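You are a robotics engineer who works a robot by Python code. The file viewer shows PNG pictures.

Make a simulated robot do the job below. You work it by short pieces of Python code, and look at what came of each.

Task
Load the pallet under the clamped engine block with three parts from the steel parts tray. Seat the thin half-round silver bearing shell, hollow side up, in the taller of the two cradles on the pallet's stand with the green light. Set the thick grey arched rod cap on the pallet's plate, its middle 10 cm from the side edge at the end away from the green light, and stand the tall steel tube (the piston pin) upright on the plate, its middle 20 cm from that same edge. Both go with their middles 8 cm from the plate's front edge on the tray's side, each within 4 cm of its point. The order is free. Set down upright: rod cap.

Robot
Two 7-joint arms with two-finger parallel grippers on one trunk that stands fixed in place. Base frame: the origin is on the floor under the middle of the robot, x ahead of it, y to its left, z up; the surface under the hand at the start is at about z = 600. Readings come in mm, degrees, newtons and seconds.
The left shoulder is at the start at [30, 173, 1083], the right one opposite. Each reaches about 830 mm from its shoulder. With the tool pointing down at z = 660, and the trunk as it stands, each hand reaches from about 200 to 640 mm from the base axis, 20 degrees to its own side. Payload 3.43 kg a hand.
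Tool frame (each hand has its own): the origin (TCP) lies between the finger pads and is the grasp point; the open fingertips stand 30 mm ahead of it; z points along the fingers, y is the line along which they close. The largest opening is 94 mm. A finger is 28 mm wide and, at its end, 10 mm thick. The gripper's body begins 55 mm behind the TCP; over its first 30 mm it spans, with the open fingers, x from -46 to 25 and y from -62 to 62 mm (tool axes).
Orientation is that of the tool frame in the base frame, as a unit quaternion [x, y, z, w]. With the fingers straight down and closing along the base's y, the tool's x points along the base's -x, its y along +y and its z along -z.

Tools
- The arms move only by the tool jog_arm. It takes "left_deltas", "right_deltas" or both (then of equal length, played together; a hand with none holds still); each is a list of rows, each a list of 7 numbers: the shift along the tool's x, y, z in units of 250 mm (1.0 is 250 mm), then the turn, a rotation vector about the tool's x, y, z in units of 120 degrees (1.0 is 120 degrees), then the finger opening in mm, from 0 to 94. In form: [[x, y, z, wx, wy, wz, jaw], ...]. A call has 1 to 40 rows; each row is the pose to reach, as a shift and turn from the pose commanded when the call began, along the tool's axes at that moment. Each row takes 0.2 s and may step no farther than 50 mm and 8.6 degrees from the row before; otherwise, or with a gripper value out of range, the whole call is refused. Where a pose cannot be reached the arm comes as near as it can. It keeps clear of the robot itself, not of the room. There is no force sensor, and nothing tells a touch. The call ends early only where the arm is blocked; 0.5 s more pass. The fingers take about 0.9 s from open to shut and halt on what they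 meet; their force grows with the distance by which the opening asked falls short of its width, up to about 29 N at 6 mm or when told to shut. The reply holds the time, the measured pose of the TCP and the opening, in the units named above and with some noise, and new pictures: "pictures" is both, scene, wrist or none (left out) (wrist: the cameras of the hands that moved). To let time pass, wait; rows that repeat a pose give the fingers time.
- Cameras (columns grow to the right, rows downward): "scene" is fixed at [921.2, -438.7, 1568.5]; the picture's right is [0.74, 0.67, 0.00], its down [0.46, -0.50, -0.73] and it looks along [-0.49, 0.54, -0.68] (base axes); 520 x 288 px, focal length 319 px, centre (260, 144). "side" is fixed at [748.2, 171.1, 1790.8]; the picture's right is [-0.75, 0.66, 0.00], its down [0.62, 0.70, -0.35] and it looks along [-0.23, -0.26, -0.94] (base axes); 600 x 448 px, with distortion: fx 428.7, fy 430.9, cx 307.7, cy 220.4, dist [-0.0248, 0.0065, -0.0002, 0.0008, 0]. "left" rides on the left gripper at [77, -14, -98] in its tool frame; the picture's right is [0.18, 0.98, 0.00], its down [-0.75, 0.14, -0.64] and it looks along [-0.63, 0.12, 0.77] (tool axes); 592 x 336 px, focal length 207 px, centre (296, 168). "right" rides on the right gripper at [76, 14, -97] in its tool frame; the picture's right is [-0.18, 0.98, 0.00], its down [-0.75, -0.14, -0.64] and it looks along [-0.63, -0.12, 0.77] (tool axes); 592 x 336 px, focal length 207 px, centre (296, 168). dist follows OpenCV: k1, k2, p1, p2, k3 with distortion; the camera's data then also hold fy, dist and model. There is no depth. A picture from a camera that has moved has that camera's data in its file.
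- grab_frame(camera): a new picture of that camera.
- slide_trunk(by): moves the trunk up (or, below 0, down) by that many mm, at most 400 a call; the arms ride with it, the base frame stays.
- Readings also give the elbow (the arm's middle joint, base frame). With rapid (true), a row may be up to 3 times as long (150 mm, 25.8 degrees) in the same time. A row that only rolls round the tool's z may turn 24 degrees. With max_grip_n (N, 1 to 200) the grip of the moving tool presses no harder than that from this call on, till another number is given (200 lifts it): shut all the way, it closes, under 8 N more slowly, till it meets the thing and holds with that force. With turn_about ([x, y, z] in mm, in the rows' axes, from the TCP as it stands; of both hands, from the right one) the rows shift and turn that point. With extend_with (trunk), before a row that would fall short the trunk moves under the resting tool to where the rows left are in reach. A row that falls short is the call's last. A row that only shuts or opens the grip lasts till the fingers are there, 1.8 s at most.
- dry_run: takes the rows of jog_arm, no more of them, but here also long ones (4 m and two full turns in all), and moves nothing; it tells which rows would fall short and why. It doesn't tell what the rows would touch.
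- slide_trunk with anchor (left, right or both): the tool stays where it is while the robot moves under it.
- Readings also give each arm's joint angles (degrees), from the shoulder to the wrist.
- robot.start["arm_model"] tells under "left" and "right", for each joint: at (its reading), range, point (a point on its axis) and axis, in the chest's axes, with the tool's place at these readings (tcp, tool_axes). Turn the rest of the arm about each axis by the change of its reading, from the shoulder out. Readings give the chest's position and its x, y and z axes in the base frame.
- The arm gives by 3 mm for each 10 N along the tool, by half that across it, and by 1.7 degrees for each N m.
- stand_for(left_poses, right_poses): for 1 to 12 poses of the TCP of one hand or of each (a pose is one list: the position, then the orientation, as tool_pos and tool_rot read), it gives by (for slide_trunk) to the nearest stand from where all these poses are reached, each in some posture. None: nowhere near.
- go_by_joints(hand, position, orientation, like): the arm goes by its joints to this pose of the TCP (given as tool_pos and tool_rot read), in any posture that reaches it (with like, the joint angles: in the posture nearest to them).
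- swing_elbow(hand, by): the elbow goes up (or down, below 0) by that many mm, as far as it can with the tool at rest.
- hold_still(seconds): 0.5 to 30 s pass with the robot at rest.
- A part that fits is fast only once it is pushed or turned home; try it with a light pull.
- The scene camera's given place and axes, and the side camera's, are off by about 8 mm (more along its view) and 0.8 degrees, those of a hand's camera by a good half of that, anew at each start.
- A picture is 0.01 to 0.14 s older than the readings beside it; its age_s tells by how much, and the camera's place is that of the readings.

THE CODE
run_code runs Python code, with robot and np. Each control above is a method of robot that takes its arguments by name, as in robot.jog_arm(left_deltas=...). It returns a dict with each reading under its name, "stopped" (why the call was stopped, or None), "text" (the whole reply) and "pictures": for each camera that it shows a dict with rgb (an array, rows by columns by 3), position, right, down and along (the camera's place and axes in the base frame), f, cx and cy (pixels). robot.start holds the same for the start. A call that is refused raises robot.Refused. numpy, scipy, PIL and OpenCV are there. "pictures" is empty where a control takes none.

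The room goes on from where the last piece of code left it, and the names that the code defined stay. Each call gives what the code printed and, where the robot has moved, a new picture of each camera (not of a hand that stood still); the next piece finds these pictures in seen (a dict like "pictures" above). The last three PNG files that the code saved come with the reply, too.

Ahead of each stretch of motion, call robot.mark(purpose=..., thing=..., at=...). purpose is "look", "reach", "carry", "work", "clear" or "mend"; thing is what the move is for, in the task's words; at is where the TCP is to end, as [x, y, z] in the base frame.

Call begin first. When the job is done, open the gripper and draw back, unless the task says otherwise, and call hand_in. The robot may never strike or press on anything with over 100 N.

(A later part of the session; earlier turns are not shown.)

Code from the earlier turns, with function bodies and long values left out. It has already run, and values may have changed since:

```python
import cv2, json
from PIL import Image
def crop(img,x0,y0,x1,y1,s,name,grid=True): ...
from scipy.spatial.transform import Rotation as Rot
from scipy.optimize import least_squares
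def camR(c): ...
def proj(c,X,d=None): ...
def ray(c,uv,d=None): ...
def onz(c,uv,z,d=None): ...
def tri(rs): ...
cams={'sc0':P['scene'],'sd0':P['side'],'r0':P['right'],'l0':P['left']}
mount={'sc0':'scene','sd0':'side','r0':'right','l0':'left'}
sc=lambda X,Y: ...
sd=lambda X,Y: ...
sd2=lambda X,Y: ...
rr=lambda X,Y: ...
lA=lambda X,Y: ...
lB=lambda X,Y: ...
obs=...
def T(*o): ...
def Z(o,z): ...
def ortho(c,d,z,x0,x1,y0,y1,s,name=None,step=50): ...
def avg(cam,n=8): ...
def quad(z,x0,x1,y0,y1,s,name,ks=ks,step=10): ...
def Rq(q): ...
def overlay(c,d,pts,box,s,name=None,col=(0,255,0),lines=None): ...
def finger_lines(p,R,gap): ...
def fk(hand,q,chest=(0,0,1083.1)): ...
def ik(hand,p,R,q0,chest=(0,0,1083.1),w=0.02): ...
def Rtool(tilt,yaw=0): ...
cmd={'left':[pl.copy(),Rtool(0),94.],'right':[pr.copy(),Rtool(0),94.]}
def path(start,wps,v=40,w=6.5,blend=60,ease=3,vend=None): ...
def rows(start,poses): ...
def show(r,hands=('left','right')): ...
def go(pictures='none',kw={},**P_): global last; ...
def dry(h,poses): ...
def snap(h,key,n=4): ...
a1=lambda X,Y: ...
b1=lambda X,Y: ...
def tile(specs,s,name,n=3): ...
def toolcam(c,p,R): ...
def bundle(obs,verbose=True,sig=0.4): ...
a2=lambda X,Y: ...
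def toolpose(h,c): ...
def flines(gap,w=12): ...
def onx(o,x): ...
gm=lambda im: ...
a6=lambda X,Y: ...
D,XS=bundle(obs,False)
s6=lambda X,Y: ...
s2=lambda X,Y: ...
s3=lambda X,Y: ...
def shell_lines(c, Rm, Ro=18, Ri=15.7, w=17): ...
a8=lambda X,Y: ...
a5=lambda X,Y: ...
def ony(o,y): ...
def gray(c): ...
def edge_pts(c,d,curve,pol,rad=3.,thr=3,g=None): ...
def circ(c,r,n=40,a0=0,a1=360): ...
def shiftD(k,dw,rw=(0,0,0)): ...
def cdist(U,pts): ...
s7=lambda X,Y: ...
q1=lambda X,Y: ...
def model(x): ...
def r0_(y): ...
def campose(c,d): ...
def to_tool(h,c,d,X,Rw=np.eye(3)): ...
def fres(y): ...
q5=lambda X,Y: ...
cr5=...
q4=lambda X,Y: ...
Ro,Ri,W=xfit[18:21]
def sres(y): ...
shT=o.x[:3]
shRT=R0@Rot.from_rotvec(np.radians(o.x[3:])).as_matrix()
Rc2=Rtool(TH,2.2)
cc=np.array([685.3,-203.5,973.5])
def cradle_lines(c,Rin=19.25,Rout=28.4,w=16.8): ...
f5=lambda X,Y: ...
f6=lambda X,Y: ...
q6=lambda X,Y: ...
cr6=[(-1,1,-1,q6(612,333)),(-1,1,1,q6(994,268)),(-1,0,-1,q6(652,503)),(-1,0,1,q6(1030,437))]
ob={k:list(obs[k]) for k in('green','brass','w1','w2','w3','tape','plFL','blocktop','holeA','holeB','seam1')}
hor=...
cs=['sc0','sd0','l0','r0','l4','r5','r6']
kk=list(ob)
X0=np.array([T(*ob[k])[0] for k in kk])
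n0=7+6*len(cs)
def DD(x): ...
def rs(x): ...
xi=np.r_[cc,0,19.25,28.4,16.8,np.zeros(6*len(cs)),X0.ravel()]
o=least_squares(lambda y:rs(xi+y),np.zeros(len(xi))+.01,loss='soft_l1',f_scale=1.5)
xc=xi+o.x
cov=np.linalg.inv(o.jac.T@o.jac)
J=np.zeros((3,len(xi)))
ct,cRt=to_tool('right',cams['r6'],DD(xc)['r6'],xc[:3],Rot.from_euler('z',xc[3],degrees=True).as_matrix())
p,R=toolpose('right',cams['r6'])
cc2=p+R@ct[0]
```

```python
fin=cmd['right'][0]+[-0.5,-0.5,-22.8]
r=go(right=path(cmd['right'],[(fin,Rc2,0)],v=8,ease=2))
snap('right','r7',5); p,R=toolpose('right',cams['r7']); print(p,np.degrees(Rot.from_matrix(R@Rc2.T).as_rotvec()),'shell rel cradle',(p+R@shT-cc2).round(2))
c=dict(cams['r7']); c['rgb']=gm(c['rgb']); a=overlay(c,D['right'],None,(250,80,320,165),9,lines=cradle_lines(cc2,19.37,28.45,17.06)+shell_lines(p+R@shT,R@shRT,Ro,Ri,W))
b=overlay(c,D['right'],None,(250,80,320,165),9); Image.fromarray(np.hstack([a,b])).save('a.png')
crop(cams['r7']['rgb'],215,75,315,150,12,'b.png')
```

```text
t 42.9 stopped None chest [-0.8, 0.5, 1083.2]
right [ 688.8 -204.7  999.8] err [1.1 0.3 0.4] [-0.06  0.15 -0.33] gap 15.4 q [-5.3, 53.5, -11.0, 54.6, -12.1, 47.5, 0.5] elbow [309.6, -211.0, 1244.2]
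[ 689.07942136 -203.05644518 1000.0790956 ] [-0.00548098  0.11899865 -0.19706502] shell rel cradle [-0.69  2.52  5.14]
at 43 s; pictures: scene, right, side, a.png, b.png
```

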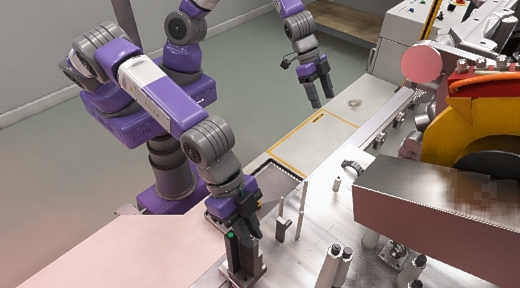

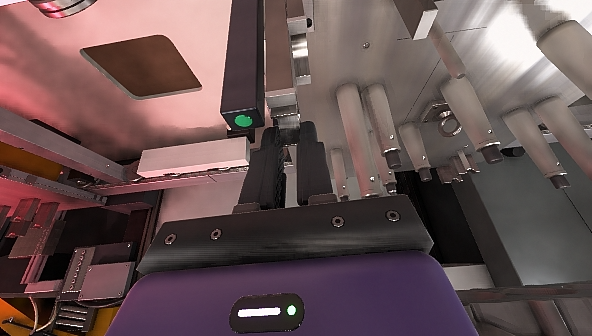

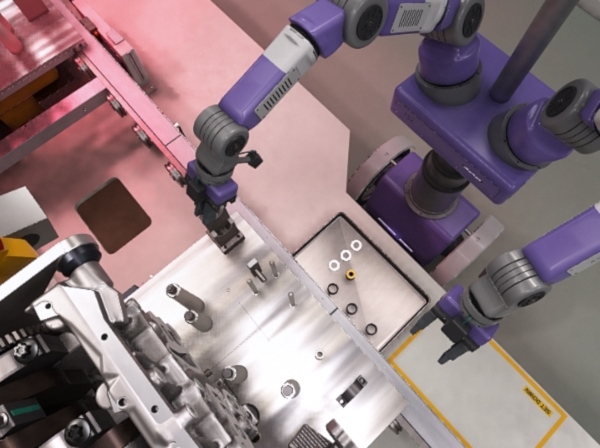

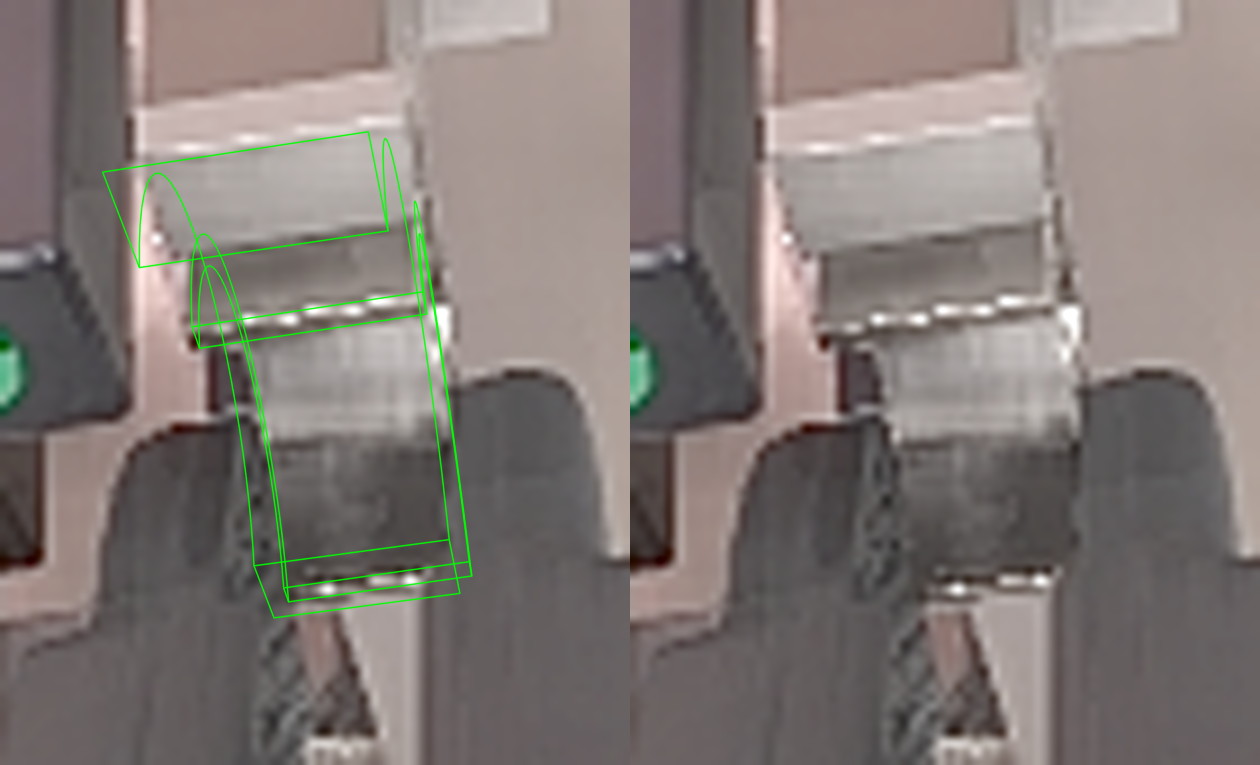

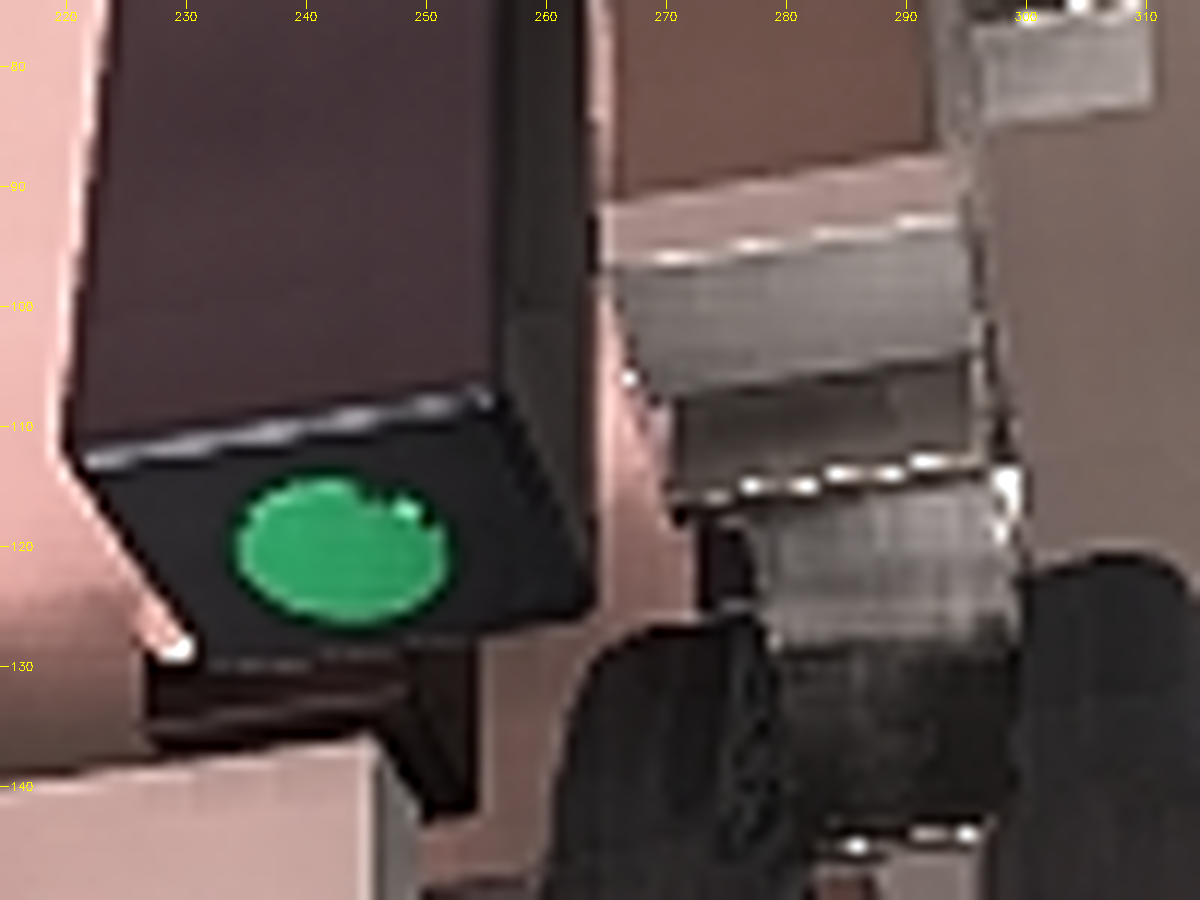

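```python
q7=lambda X,Y:(215+X/12,75+Y/12)
XP=dict(zip(kk,xc[n0:].reshape(-1,3))); Rz=Rot.from_euler('z',xc[3],degrees=True).as_matrix()
cp=lambda l,o_,s:Rz@[l*(xc[5] if o_ else xc[4]),s*xc[6]/2,0]+xc[:3]
pts7=[(cp(-1,1,-1),q7(603,268)),(cp(-1,1,1),q7(962,217)),(cp(-1,0,-1),q7(648,405)),(cp(-1,0,1),q7(985,352)),(XP['green'],q7(342,549)),(XP['pc0'],q7(68,460)),(XP['pc1'],q7(497,397)),(XP['pc2'],q7(597,610)),(XP['lowB'],q7(1062,70)),(XP['mark'],(366.5,45.5))]
def pnp(k,pts):
    f=lambda y:np.r_[np.concatenate([(proj(cams[k],X,shiftD(k,y[:3],np.radians(y[3:])))[0]-uv)/.35 for X,uv in pts]),(y-xc[43:49])/[1.5,1.5,1.5,.2,.2,.2]]
    o=least_squares(f,xc[43:49],loss='soft_l1'); print(o.x.round(2),o.fun.round(1)); return shiftD(k,o.x[:3],np.radians(o.x[3:]))
d7=pnp('r7',pts7)
ct,cRt=to_tool('right',cams['r7'],d7,xc[:3],Rz); print('shell rel cradle',(cRt.T@(shT-ct[0])).round(2))
tip=np.array([[x_,y_,30] for x_ in(-12,0,12) for y_ in(-7.7,7.7)]); print(((tip-ct[0])@cRt).round(1))
cams['sd7']=avg('side',5); mount['sd7']='side'; cams['sc7']=avg('scene',5); mount['sc7']='scene'
p,R=toolpose('right',cams['r7'])
toW=lambda L:[(l-ct[0])@cRt@Rz.T+xc[:3] for l in L]
FL_=toW(finger_lines(np.zeros(3),np.eye(3),15.4)); dd=DD(xc)
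a=overlay(dict(cams['sd7'],rgb=gm(cams['sd7']['rgb'])),dd['sd0'],None,(185,190,240,240),11,lines=FL_+cradle_lines(xc[:3],*xc[4:7]))
b=overlay(dict(cams['sc7'],rgb=gm(cams['sc7']['rgb'])),dd['sc0'],None,(215,210,270,260),11,lines=FL_+cradle_lines(xc[:3],*xc[4:7]))
a2_=overlay(dict(cams['sd7'],rgb=gm(cams['sd7']['rgb'])),dd['sd0'],None,(185,190,240,240),11); b2_=overlay(dict(cams['sc7'],rgb=gm(cams['sc7']['rgb'])),dd['sc0'],None,(215,210,270,260),11)
Image.fromarray(np.vstack([np.hstack([a,b]),np.hstack([a2_,b2_])])).save('a.png')
```

```text
[ 0.85 -1.1   0.11 -0.24  0.11 -0.06] [ 0.4  0.9 -0.6  0.2  0.7 -1.1 -0.4 -0.2 -0.   1.7 -0.5 -0.4  0.1 -0.6  0.3  1.1  0.7 -2.  -0.9  0.3  0.1 -1.2  0.3 -1.4  0.1 -0.5]
shell rel cradle [-0.56  0.05  5.58]
[[27.4 -7.5  5.1]
 [26.9  7.9  5.1]
 [16.5 -7.9  0.1]
 [16.   7.5  0. ]
 [ 5.6 -8.2 -4.9]
 [ 5.1  7.2 -5. ]]
at 43 s; pictures: a.png
```

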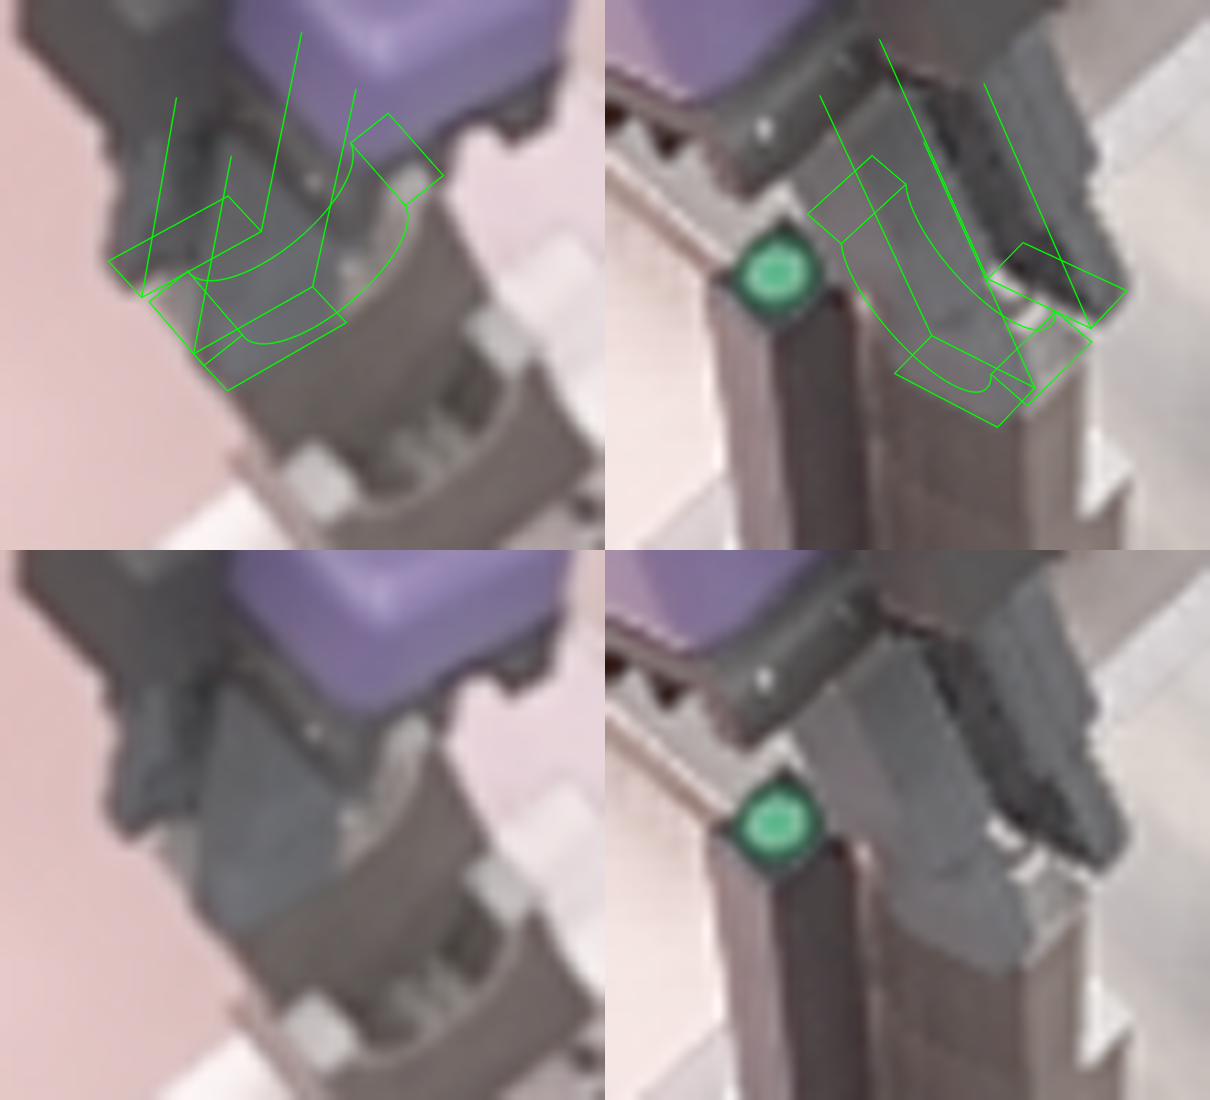

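```python
robot.mark(purpose='clear',thing='bearing shell',at=[600.,-200,1090])
r=go(right=[(fin,Rc2,28)])
snap('right','r8',5); p,R=toolpose('right',cams['r8']); print(p)
d8=shiftD('r8',*( (lambda y:(y[:3],y[3:]))(np.r_[camR(cams['r7'])@(d7-D['right'])[:3],camR(cams['r7'])@(d7-D['right'])[3:]])))
c=dict(cams['r8']); c['rgb']=gm(c['rgb']); a=overlay(c,d8,None,(250,80,320,165),9,lines=cradle_lines(xc[:3],*xc[4:7])+shell_lines(xc[:3]-[0,0,1.3],Rz,Ro,Ri,W))
b=overlay(c,d8,None,(250,80,320,165),9); Image.fromarray(np.hstack([a,b])).save('a.png')
```

```text
t 43.7 stopped None chest [-0.5, 0.4, 1083.1]
right [ 689.3 -205.1  998.5] err [ 1.6 -0.1 -0.9] [0.06 0.04 0.16] gap 28.5 q [-5.2, 53.3, -10.9, 55.1, -12.1, 47.0, 0.3] elbow [309.6, -211.0, 1244.2]
[ 688.4829585  -205.98986872  999.4208227 ]
at 44 s; pictures: scene, right, side, a.png
```

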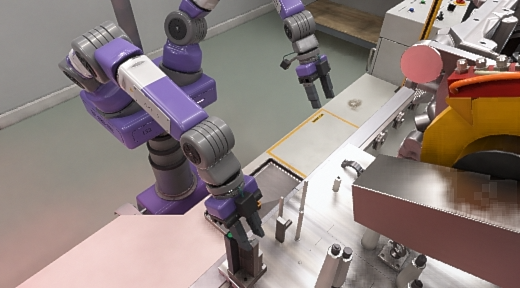

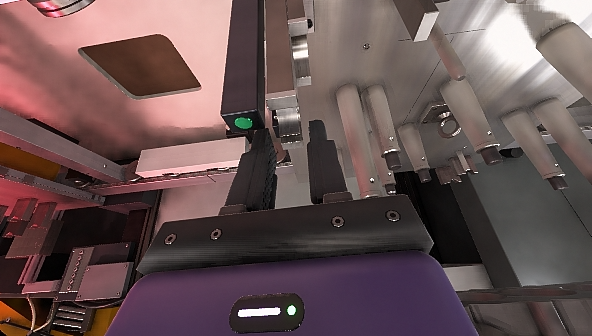

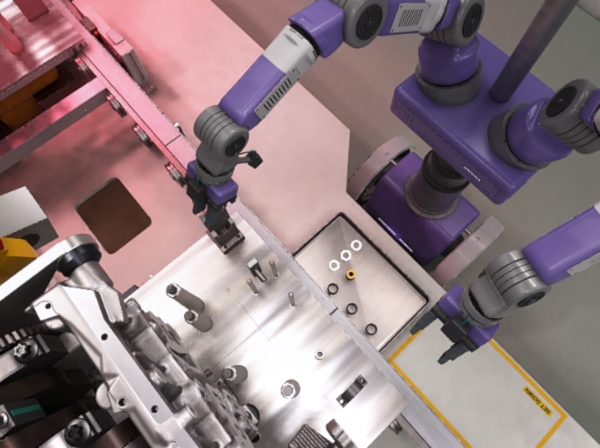

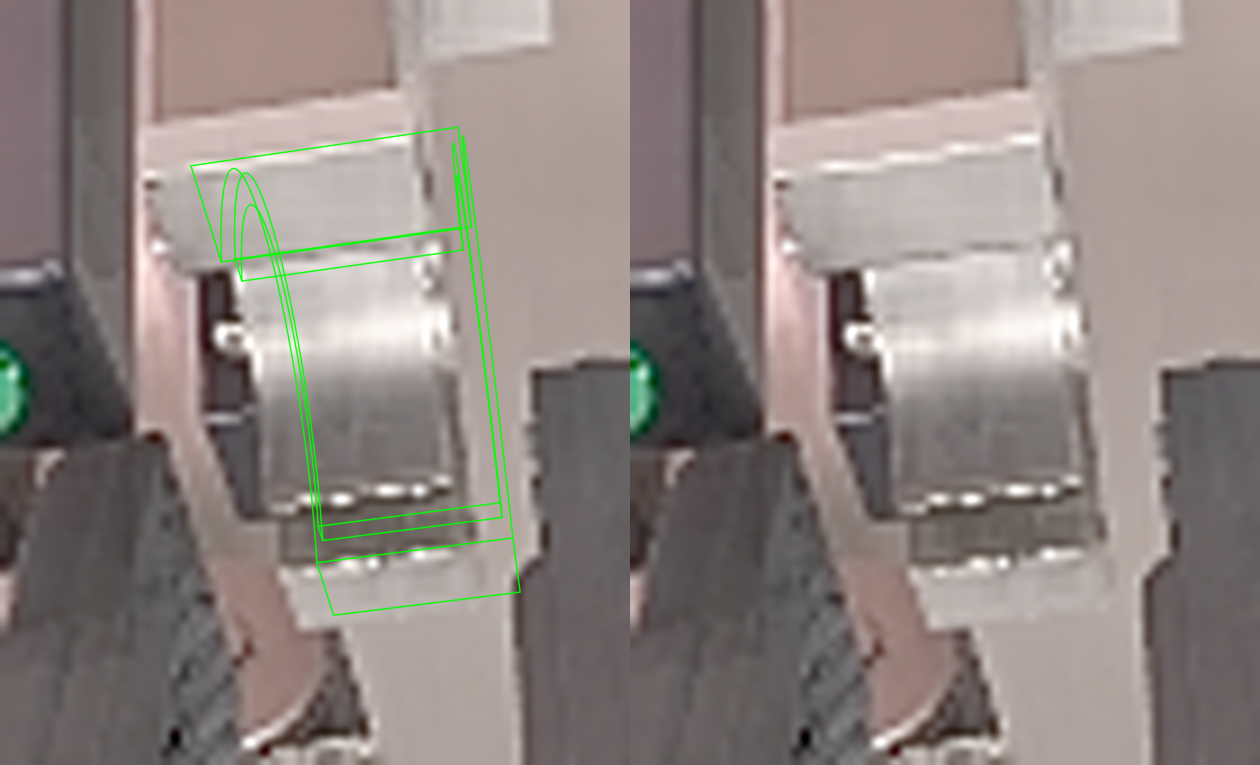

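```python
up=fin+[-12,6,85]
robot.mark(purpose='clear',thing='bearing shell',at=[float(round(a,1)) for a in up])
r=go(right=path(cmd['right'],[(fin+[-4,0,30],Rc2,28),(up,Rc2,50)],v=25,ease=2,blend=15))
snap('right','r9',6)
crop(gm(cams['r9']['rgb']),215,10,300,110,11,'a.png')
dd=DD(xc)
def arcs(dz,R_=19.37):
    a=np.linspace(0,np.pi,30); return [np.c_[R_*np.cos(a),0*a+8.5,-dz-R_*np.sin(a)]@Rz.T+xc[:3]]
ims=[overlay(dict(cams['l0'],rgb=gm(cams['l0']['rgb'])),dd['l0'],None,(20,130,65,170),12,lines=arcs(dz)) for dz in(0,3.5)]
Image.fromarray(np.hstack(ims)).save('b.png')
cams['sd9']=avg('side',5); mount['sd9']='side'; cams['sc9']=avg('scene',5); mount['sc9']='scene'
tile([('sd0',(212,212),18),('sd9',(212,212),18),('sc0',(246,238),18),('sc9',(246,238),18)],14,'c.png',n=2)
```

```text
t 45.7 stopped None chest [-0.5, 0.4, 1083.2]
right [ 675.  -197.6 1084.4] err [-0.7  1.4 -0. ] [-0.02 -0.18  0.02] gap 53.3 q [-8.7, 47.5, -11.0, 51.2, -12.5, 57.2, 0.7] elbow [288.6, -209.6, 1275.8]
at 46 s; pictures: scene, right, side, b.png, t.png, c.png
```

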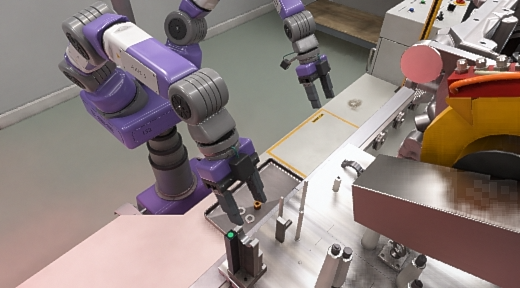

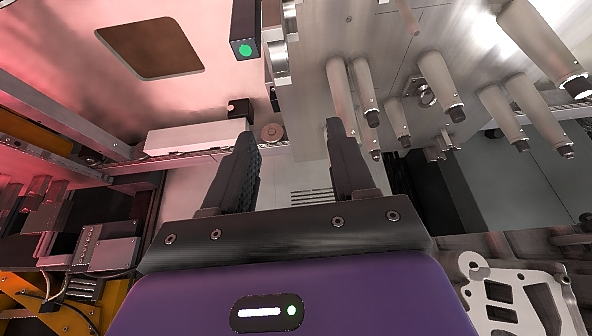

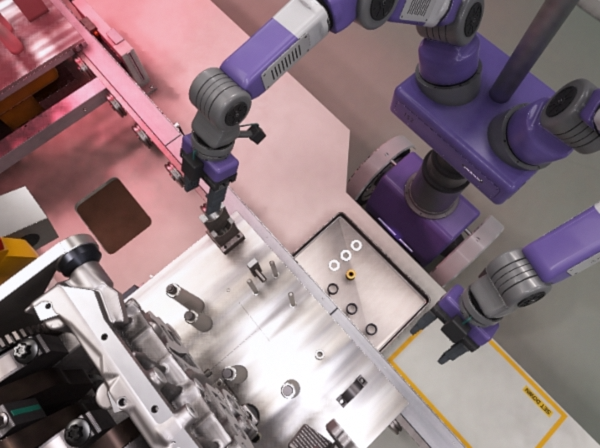

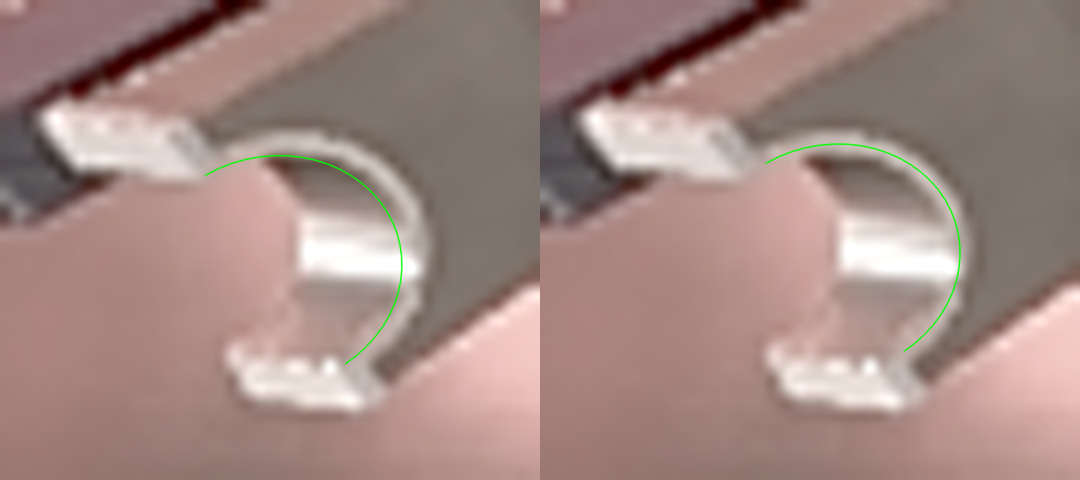

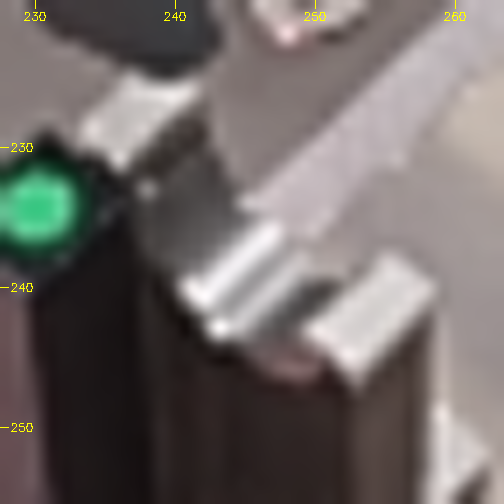

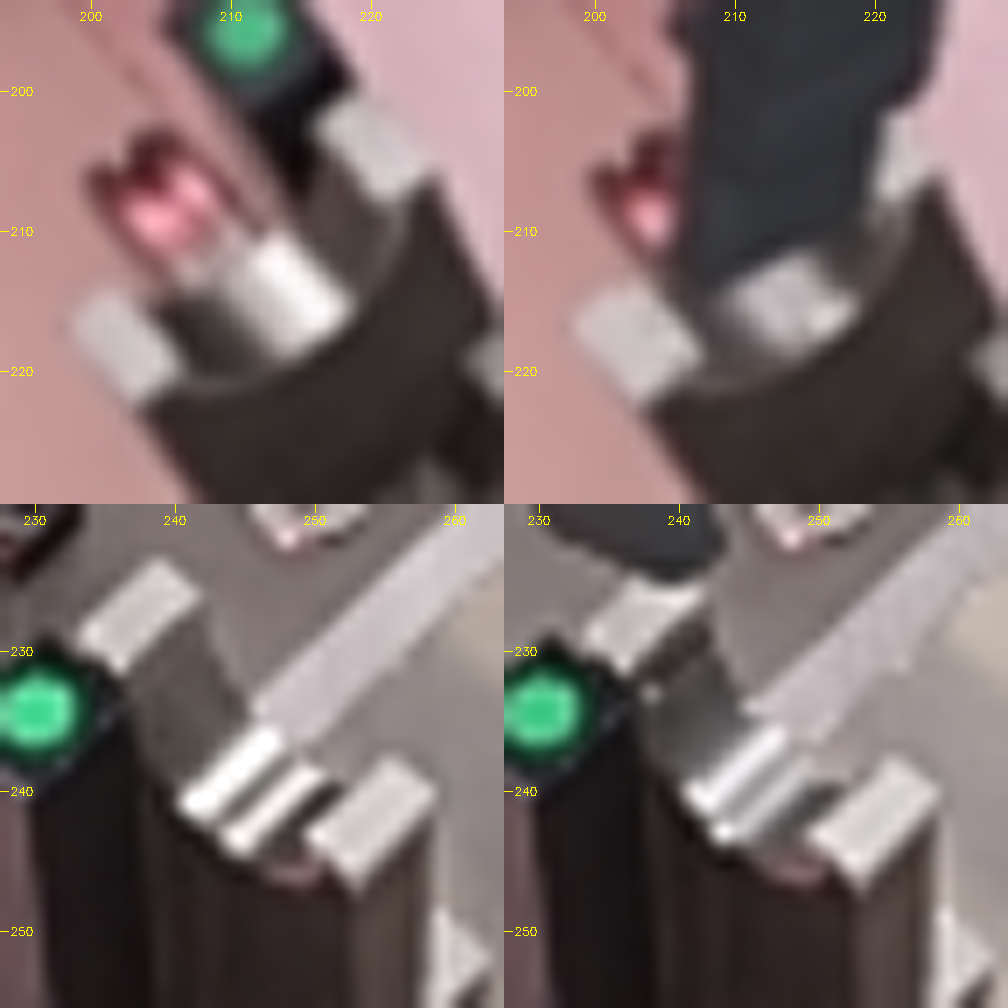

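```python
# camera offsets for r8 and r9 from the green light and horn edges
def centroid_green(c):
    im=c['rgb'].astype(float); m=np.clip(im[...,1]-.5*(im[...,0]+im[...,2])-25,0,25); m[260:]=0; yy,xx=np.mgrid[:m.shape[0],:m.shape[1]]; return np.array([(m*xx).sum(),(m*yy).sum()])/m.sum()+.5
out=[]
for k,box,s in(('r8',(255,85,315,160),9),('r9',(255,15,305,90),9)):
    g=centroid_green(cams[k]); f=lambda y:np.r_[(proj(cams[k],XP['green'],shiftD(k,y))[0]-g)/.2,(y-xc[43:46])/2]
    d=shiftD(k,least_squares(f,np.zeros(3)).x); c=dict(cams[k],rgb=gm(cams[k]['rgb']))
    out+=[overlay(c,d,None,box,s,lines=cradle_lines(xc[:3],*xc[4:7])[0::2]+[l for l in shell_lines(xc[:3]-[0,0,5],Rz,Ro,Ri,W)[2:]]),overlay(c,d,None,box,s)]
Image.fromarray(np.hstack(out[:2])).save('a.png'); Image.fromarray(np.hstack(out[2:])).save('b.png')
cams['l12']=avg('left',4); mount['l12']='left'
a=ortho(cams['sd9'],dd['sd0'],800,600,780,100,380,3.5,step=50)
b=cv2.resize(gm(cams['l12']['rgb'][30:160,160:380]),(a.shape[1],int(130*a.shape[1]/220)),interpolation=cv2.INTER_CUBIC)
Image.fromarray(np.vstack([a,b])).save('c.png')
```

```text
at 46 s; pictures: a.png, b.png, c.png
```

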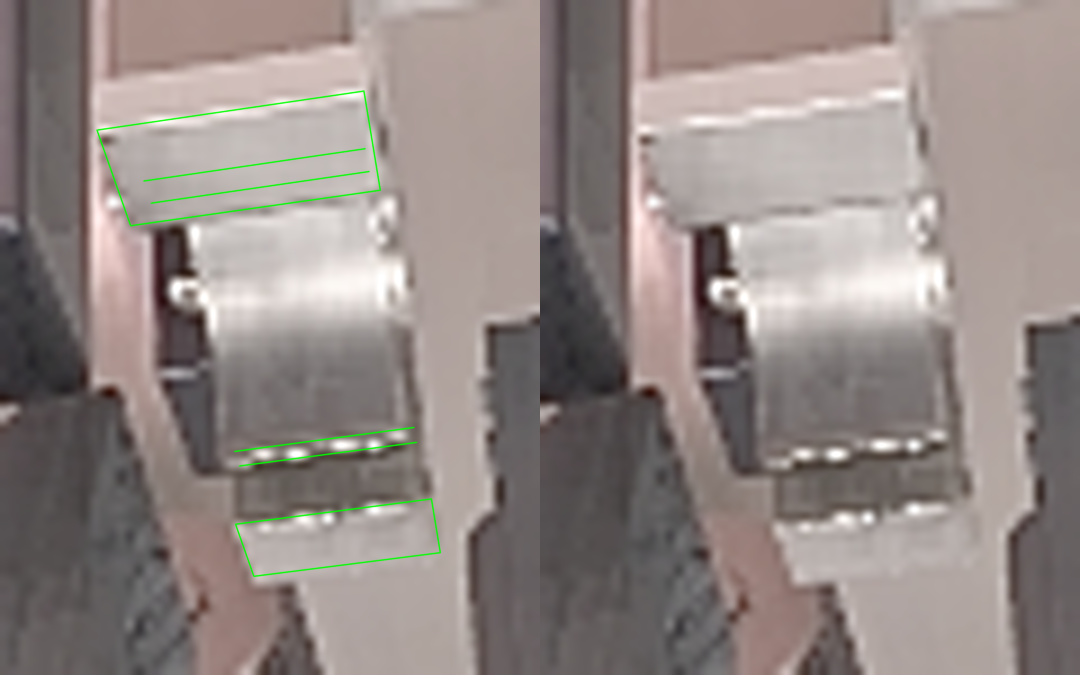

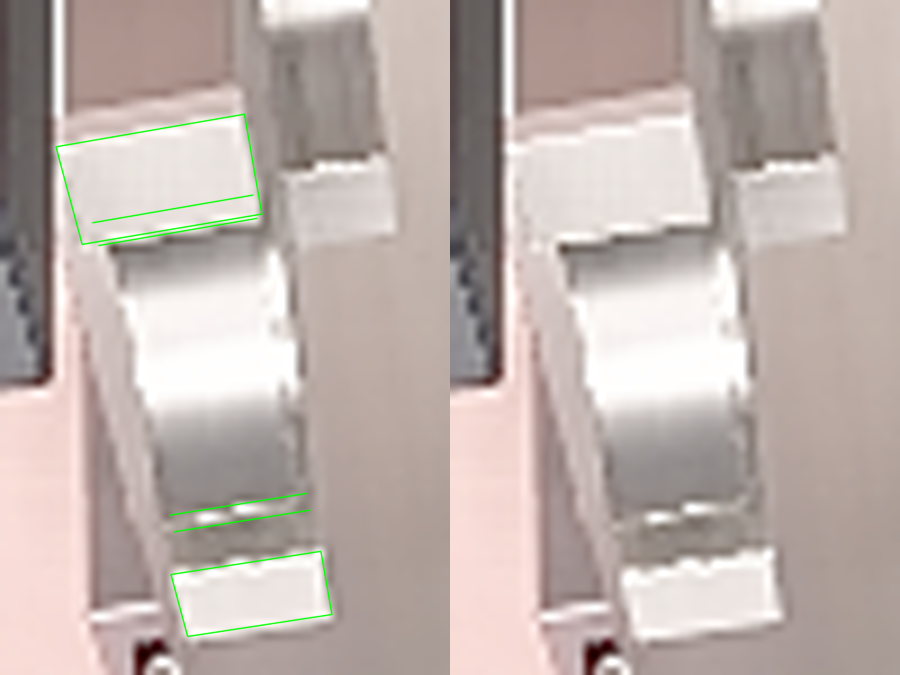

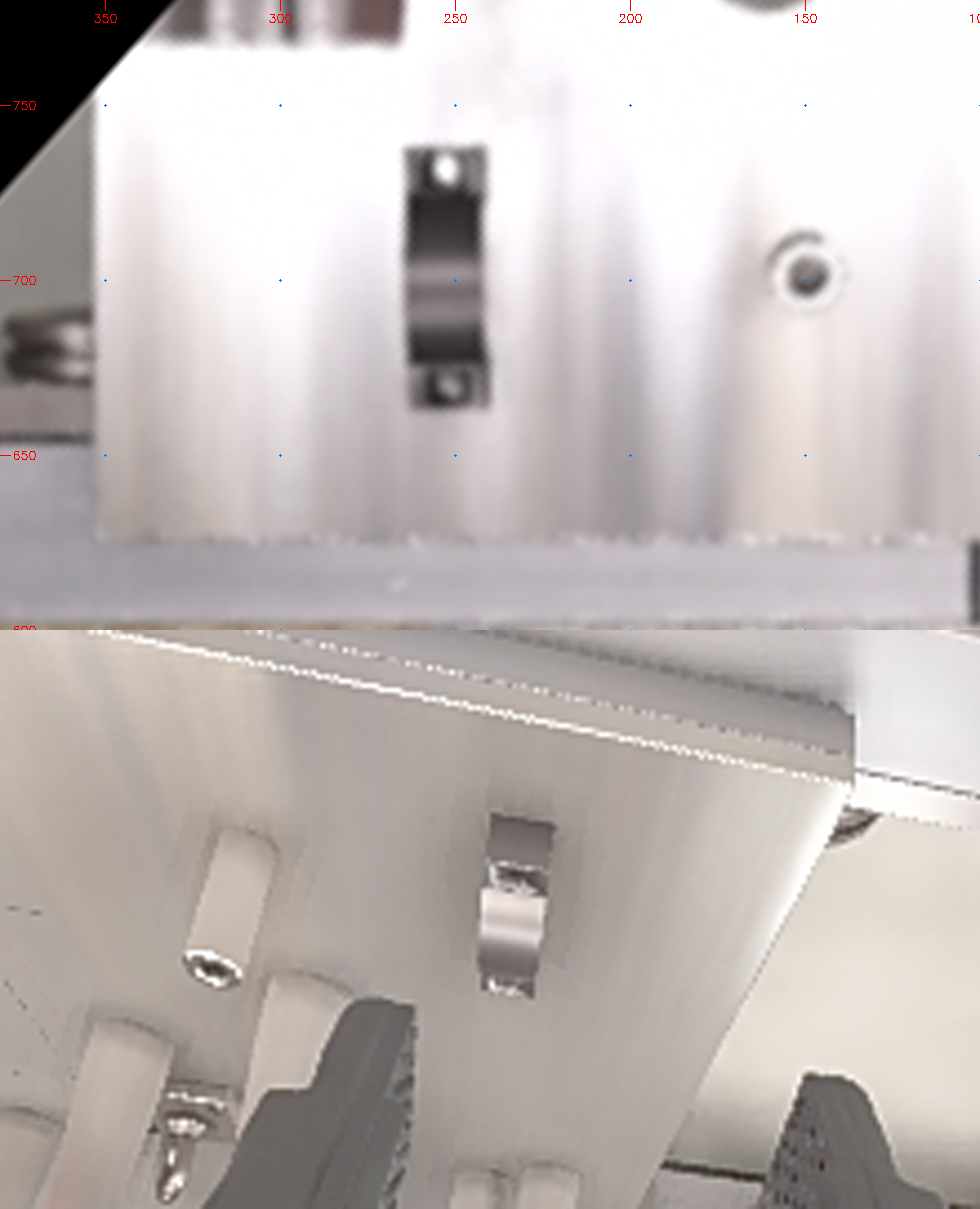

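```python
end=np.array([575.,-198,1115])
robot.mark(purpose='clear',thing='bearing shell',at=[575.,-198,1115])
r=go(right=path(cmd['right'],[(end,Rc2,90)],v=35,ease=2))
cams['sdE']=avg('side',4); mount['sdE']='side'
ims=[cv2.resize(cams[k]['rgb'][180:420,190:440],None,fx=2.5,fy=2.5,interpolation=cv2.INTER_CUBIC) for k in('sd0','sdE')]
Image.fromarray(np.hstack(ims)).save('a.png')
ims=[cv2.resize(gm(cams[k]['rgb'][192:232,192:232]),None,fx=14,fy=14,interpolation=cv2.INTER_CUBIC) for k in('sd0','sdE')]
Image.fromarray(np.hstack(ims)).save('b.png')
```

```text
t 47.2 stopped None chest [-0.4, 0.4, 1083.1]
right [ 577.1 -197.3 1114.1] err [ 2.1  0.7 -0.9] [-0.14  0.04  0.  ] gap 90.2 q [-16.3, 25.8, -14.4, 83.8, -17.8, 48.0, 7.1] elbow [199.3, -231.0, 1353.5]
at 47 s; pictures: scene, right, side, a.png, b.png
```

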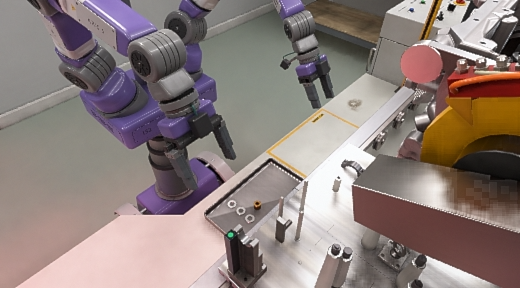

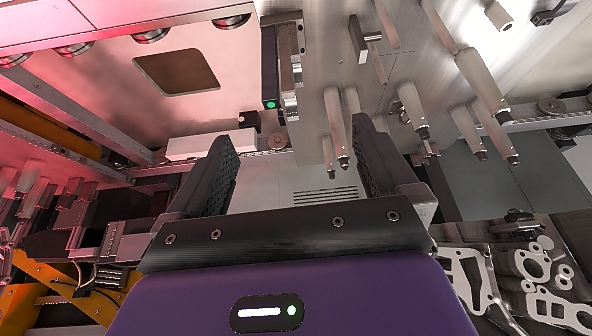

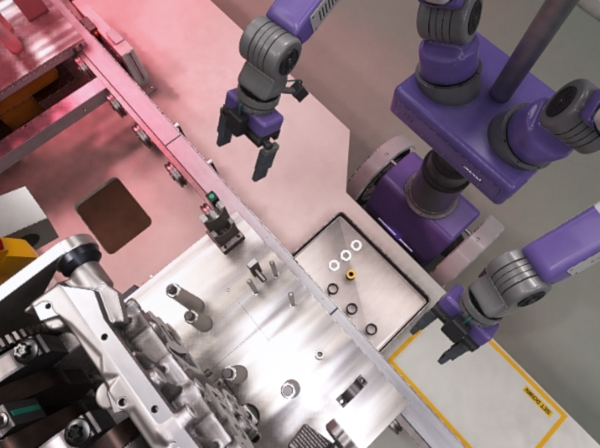

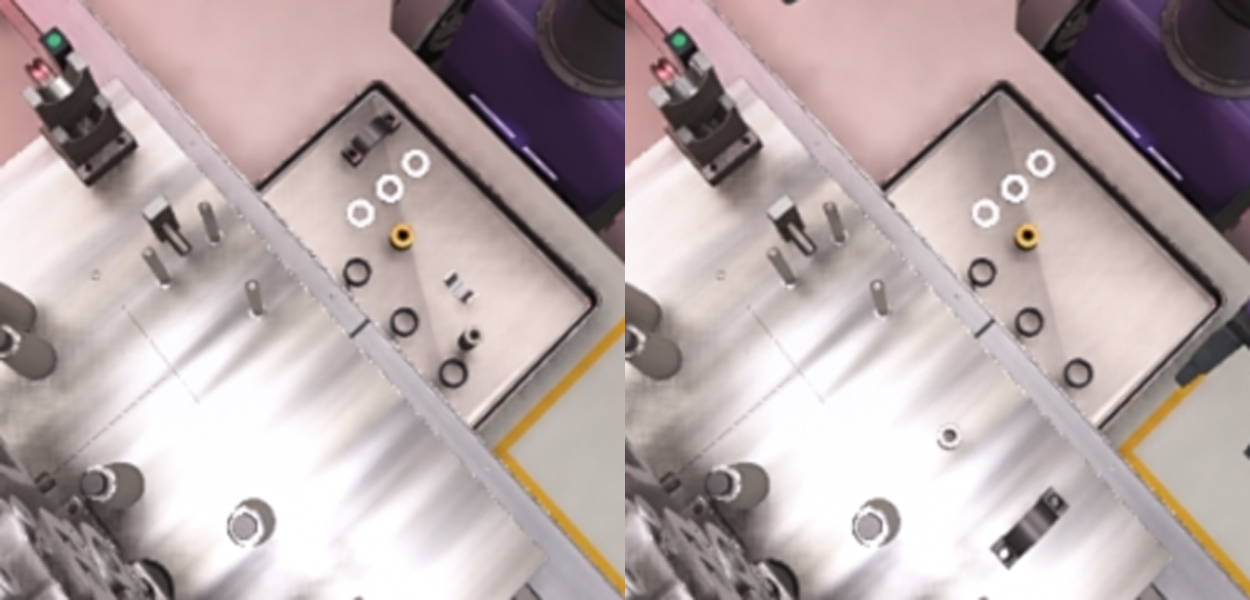

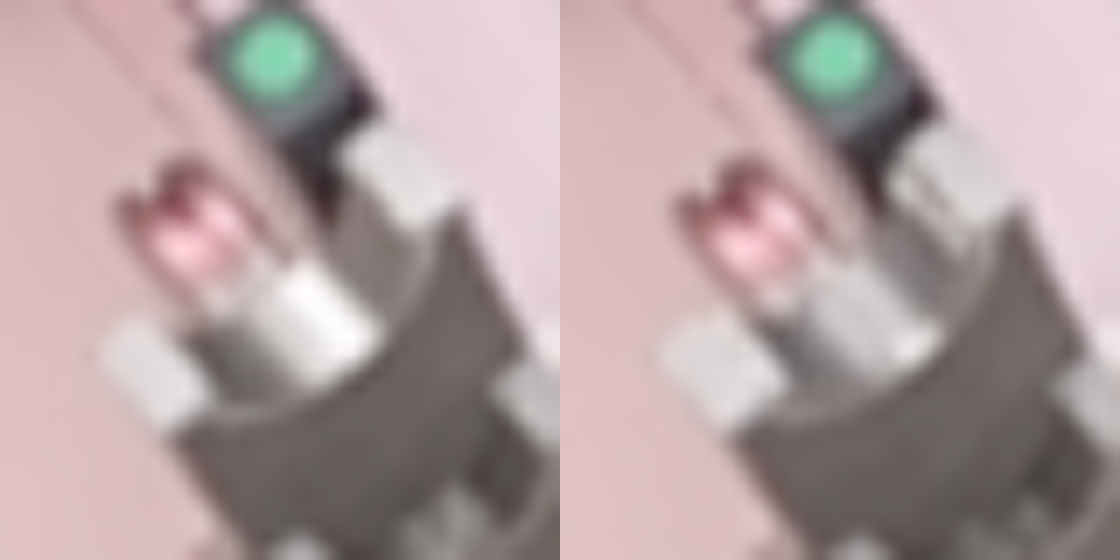

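Request:
hand_in()

```text
Handed in.
```

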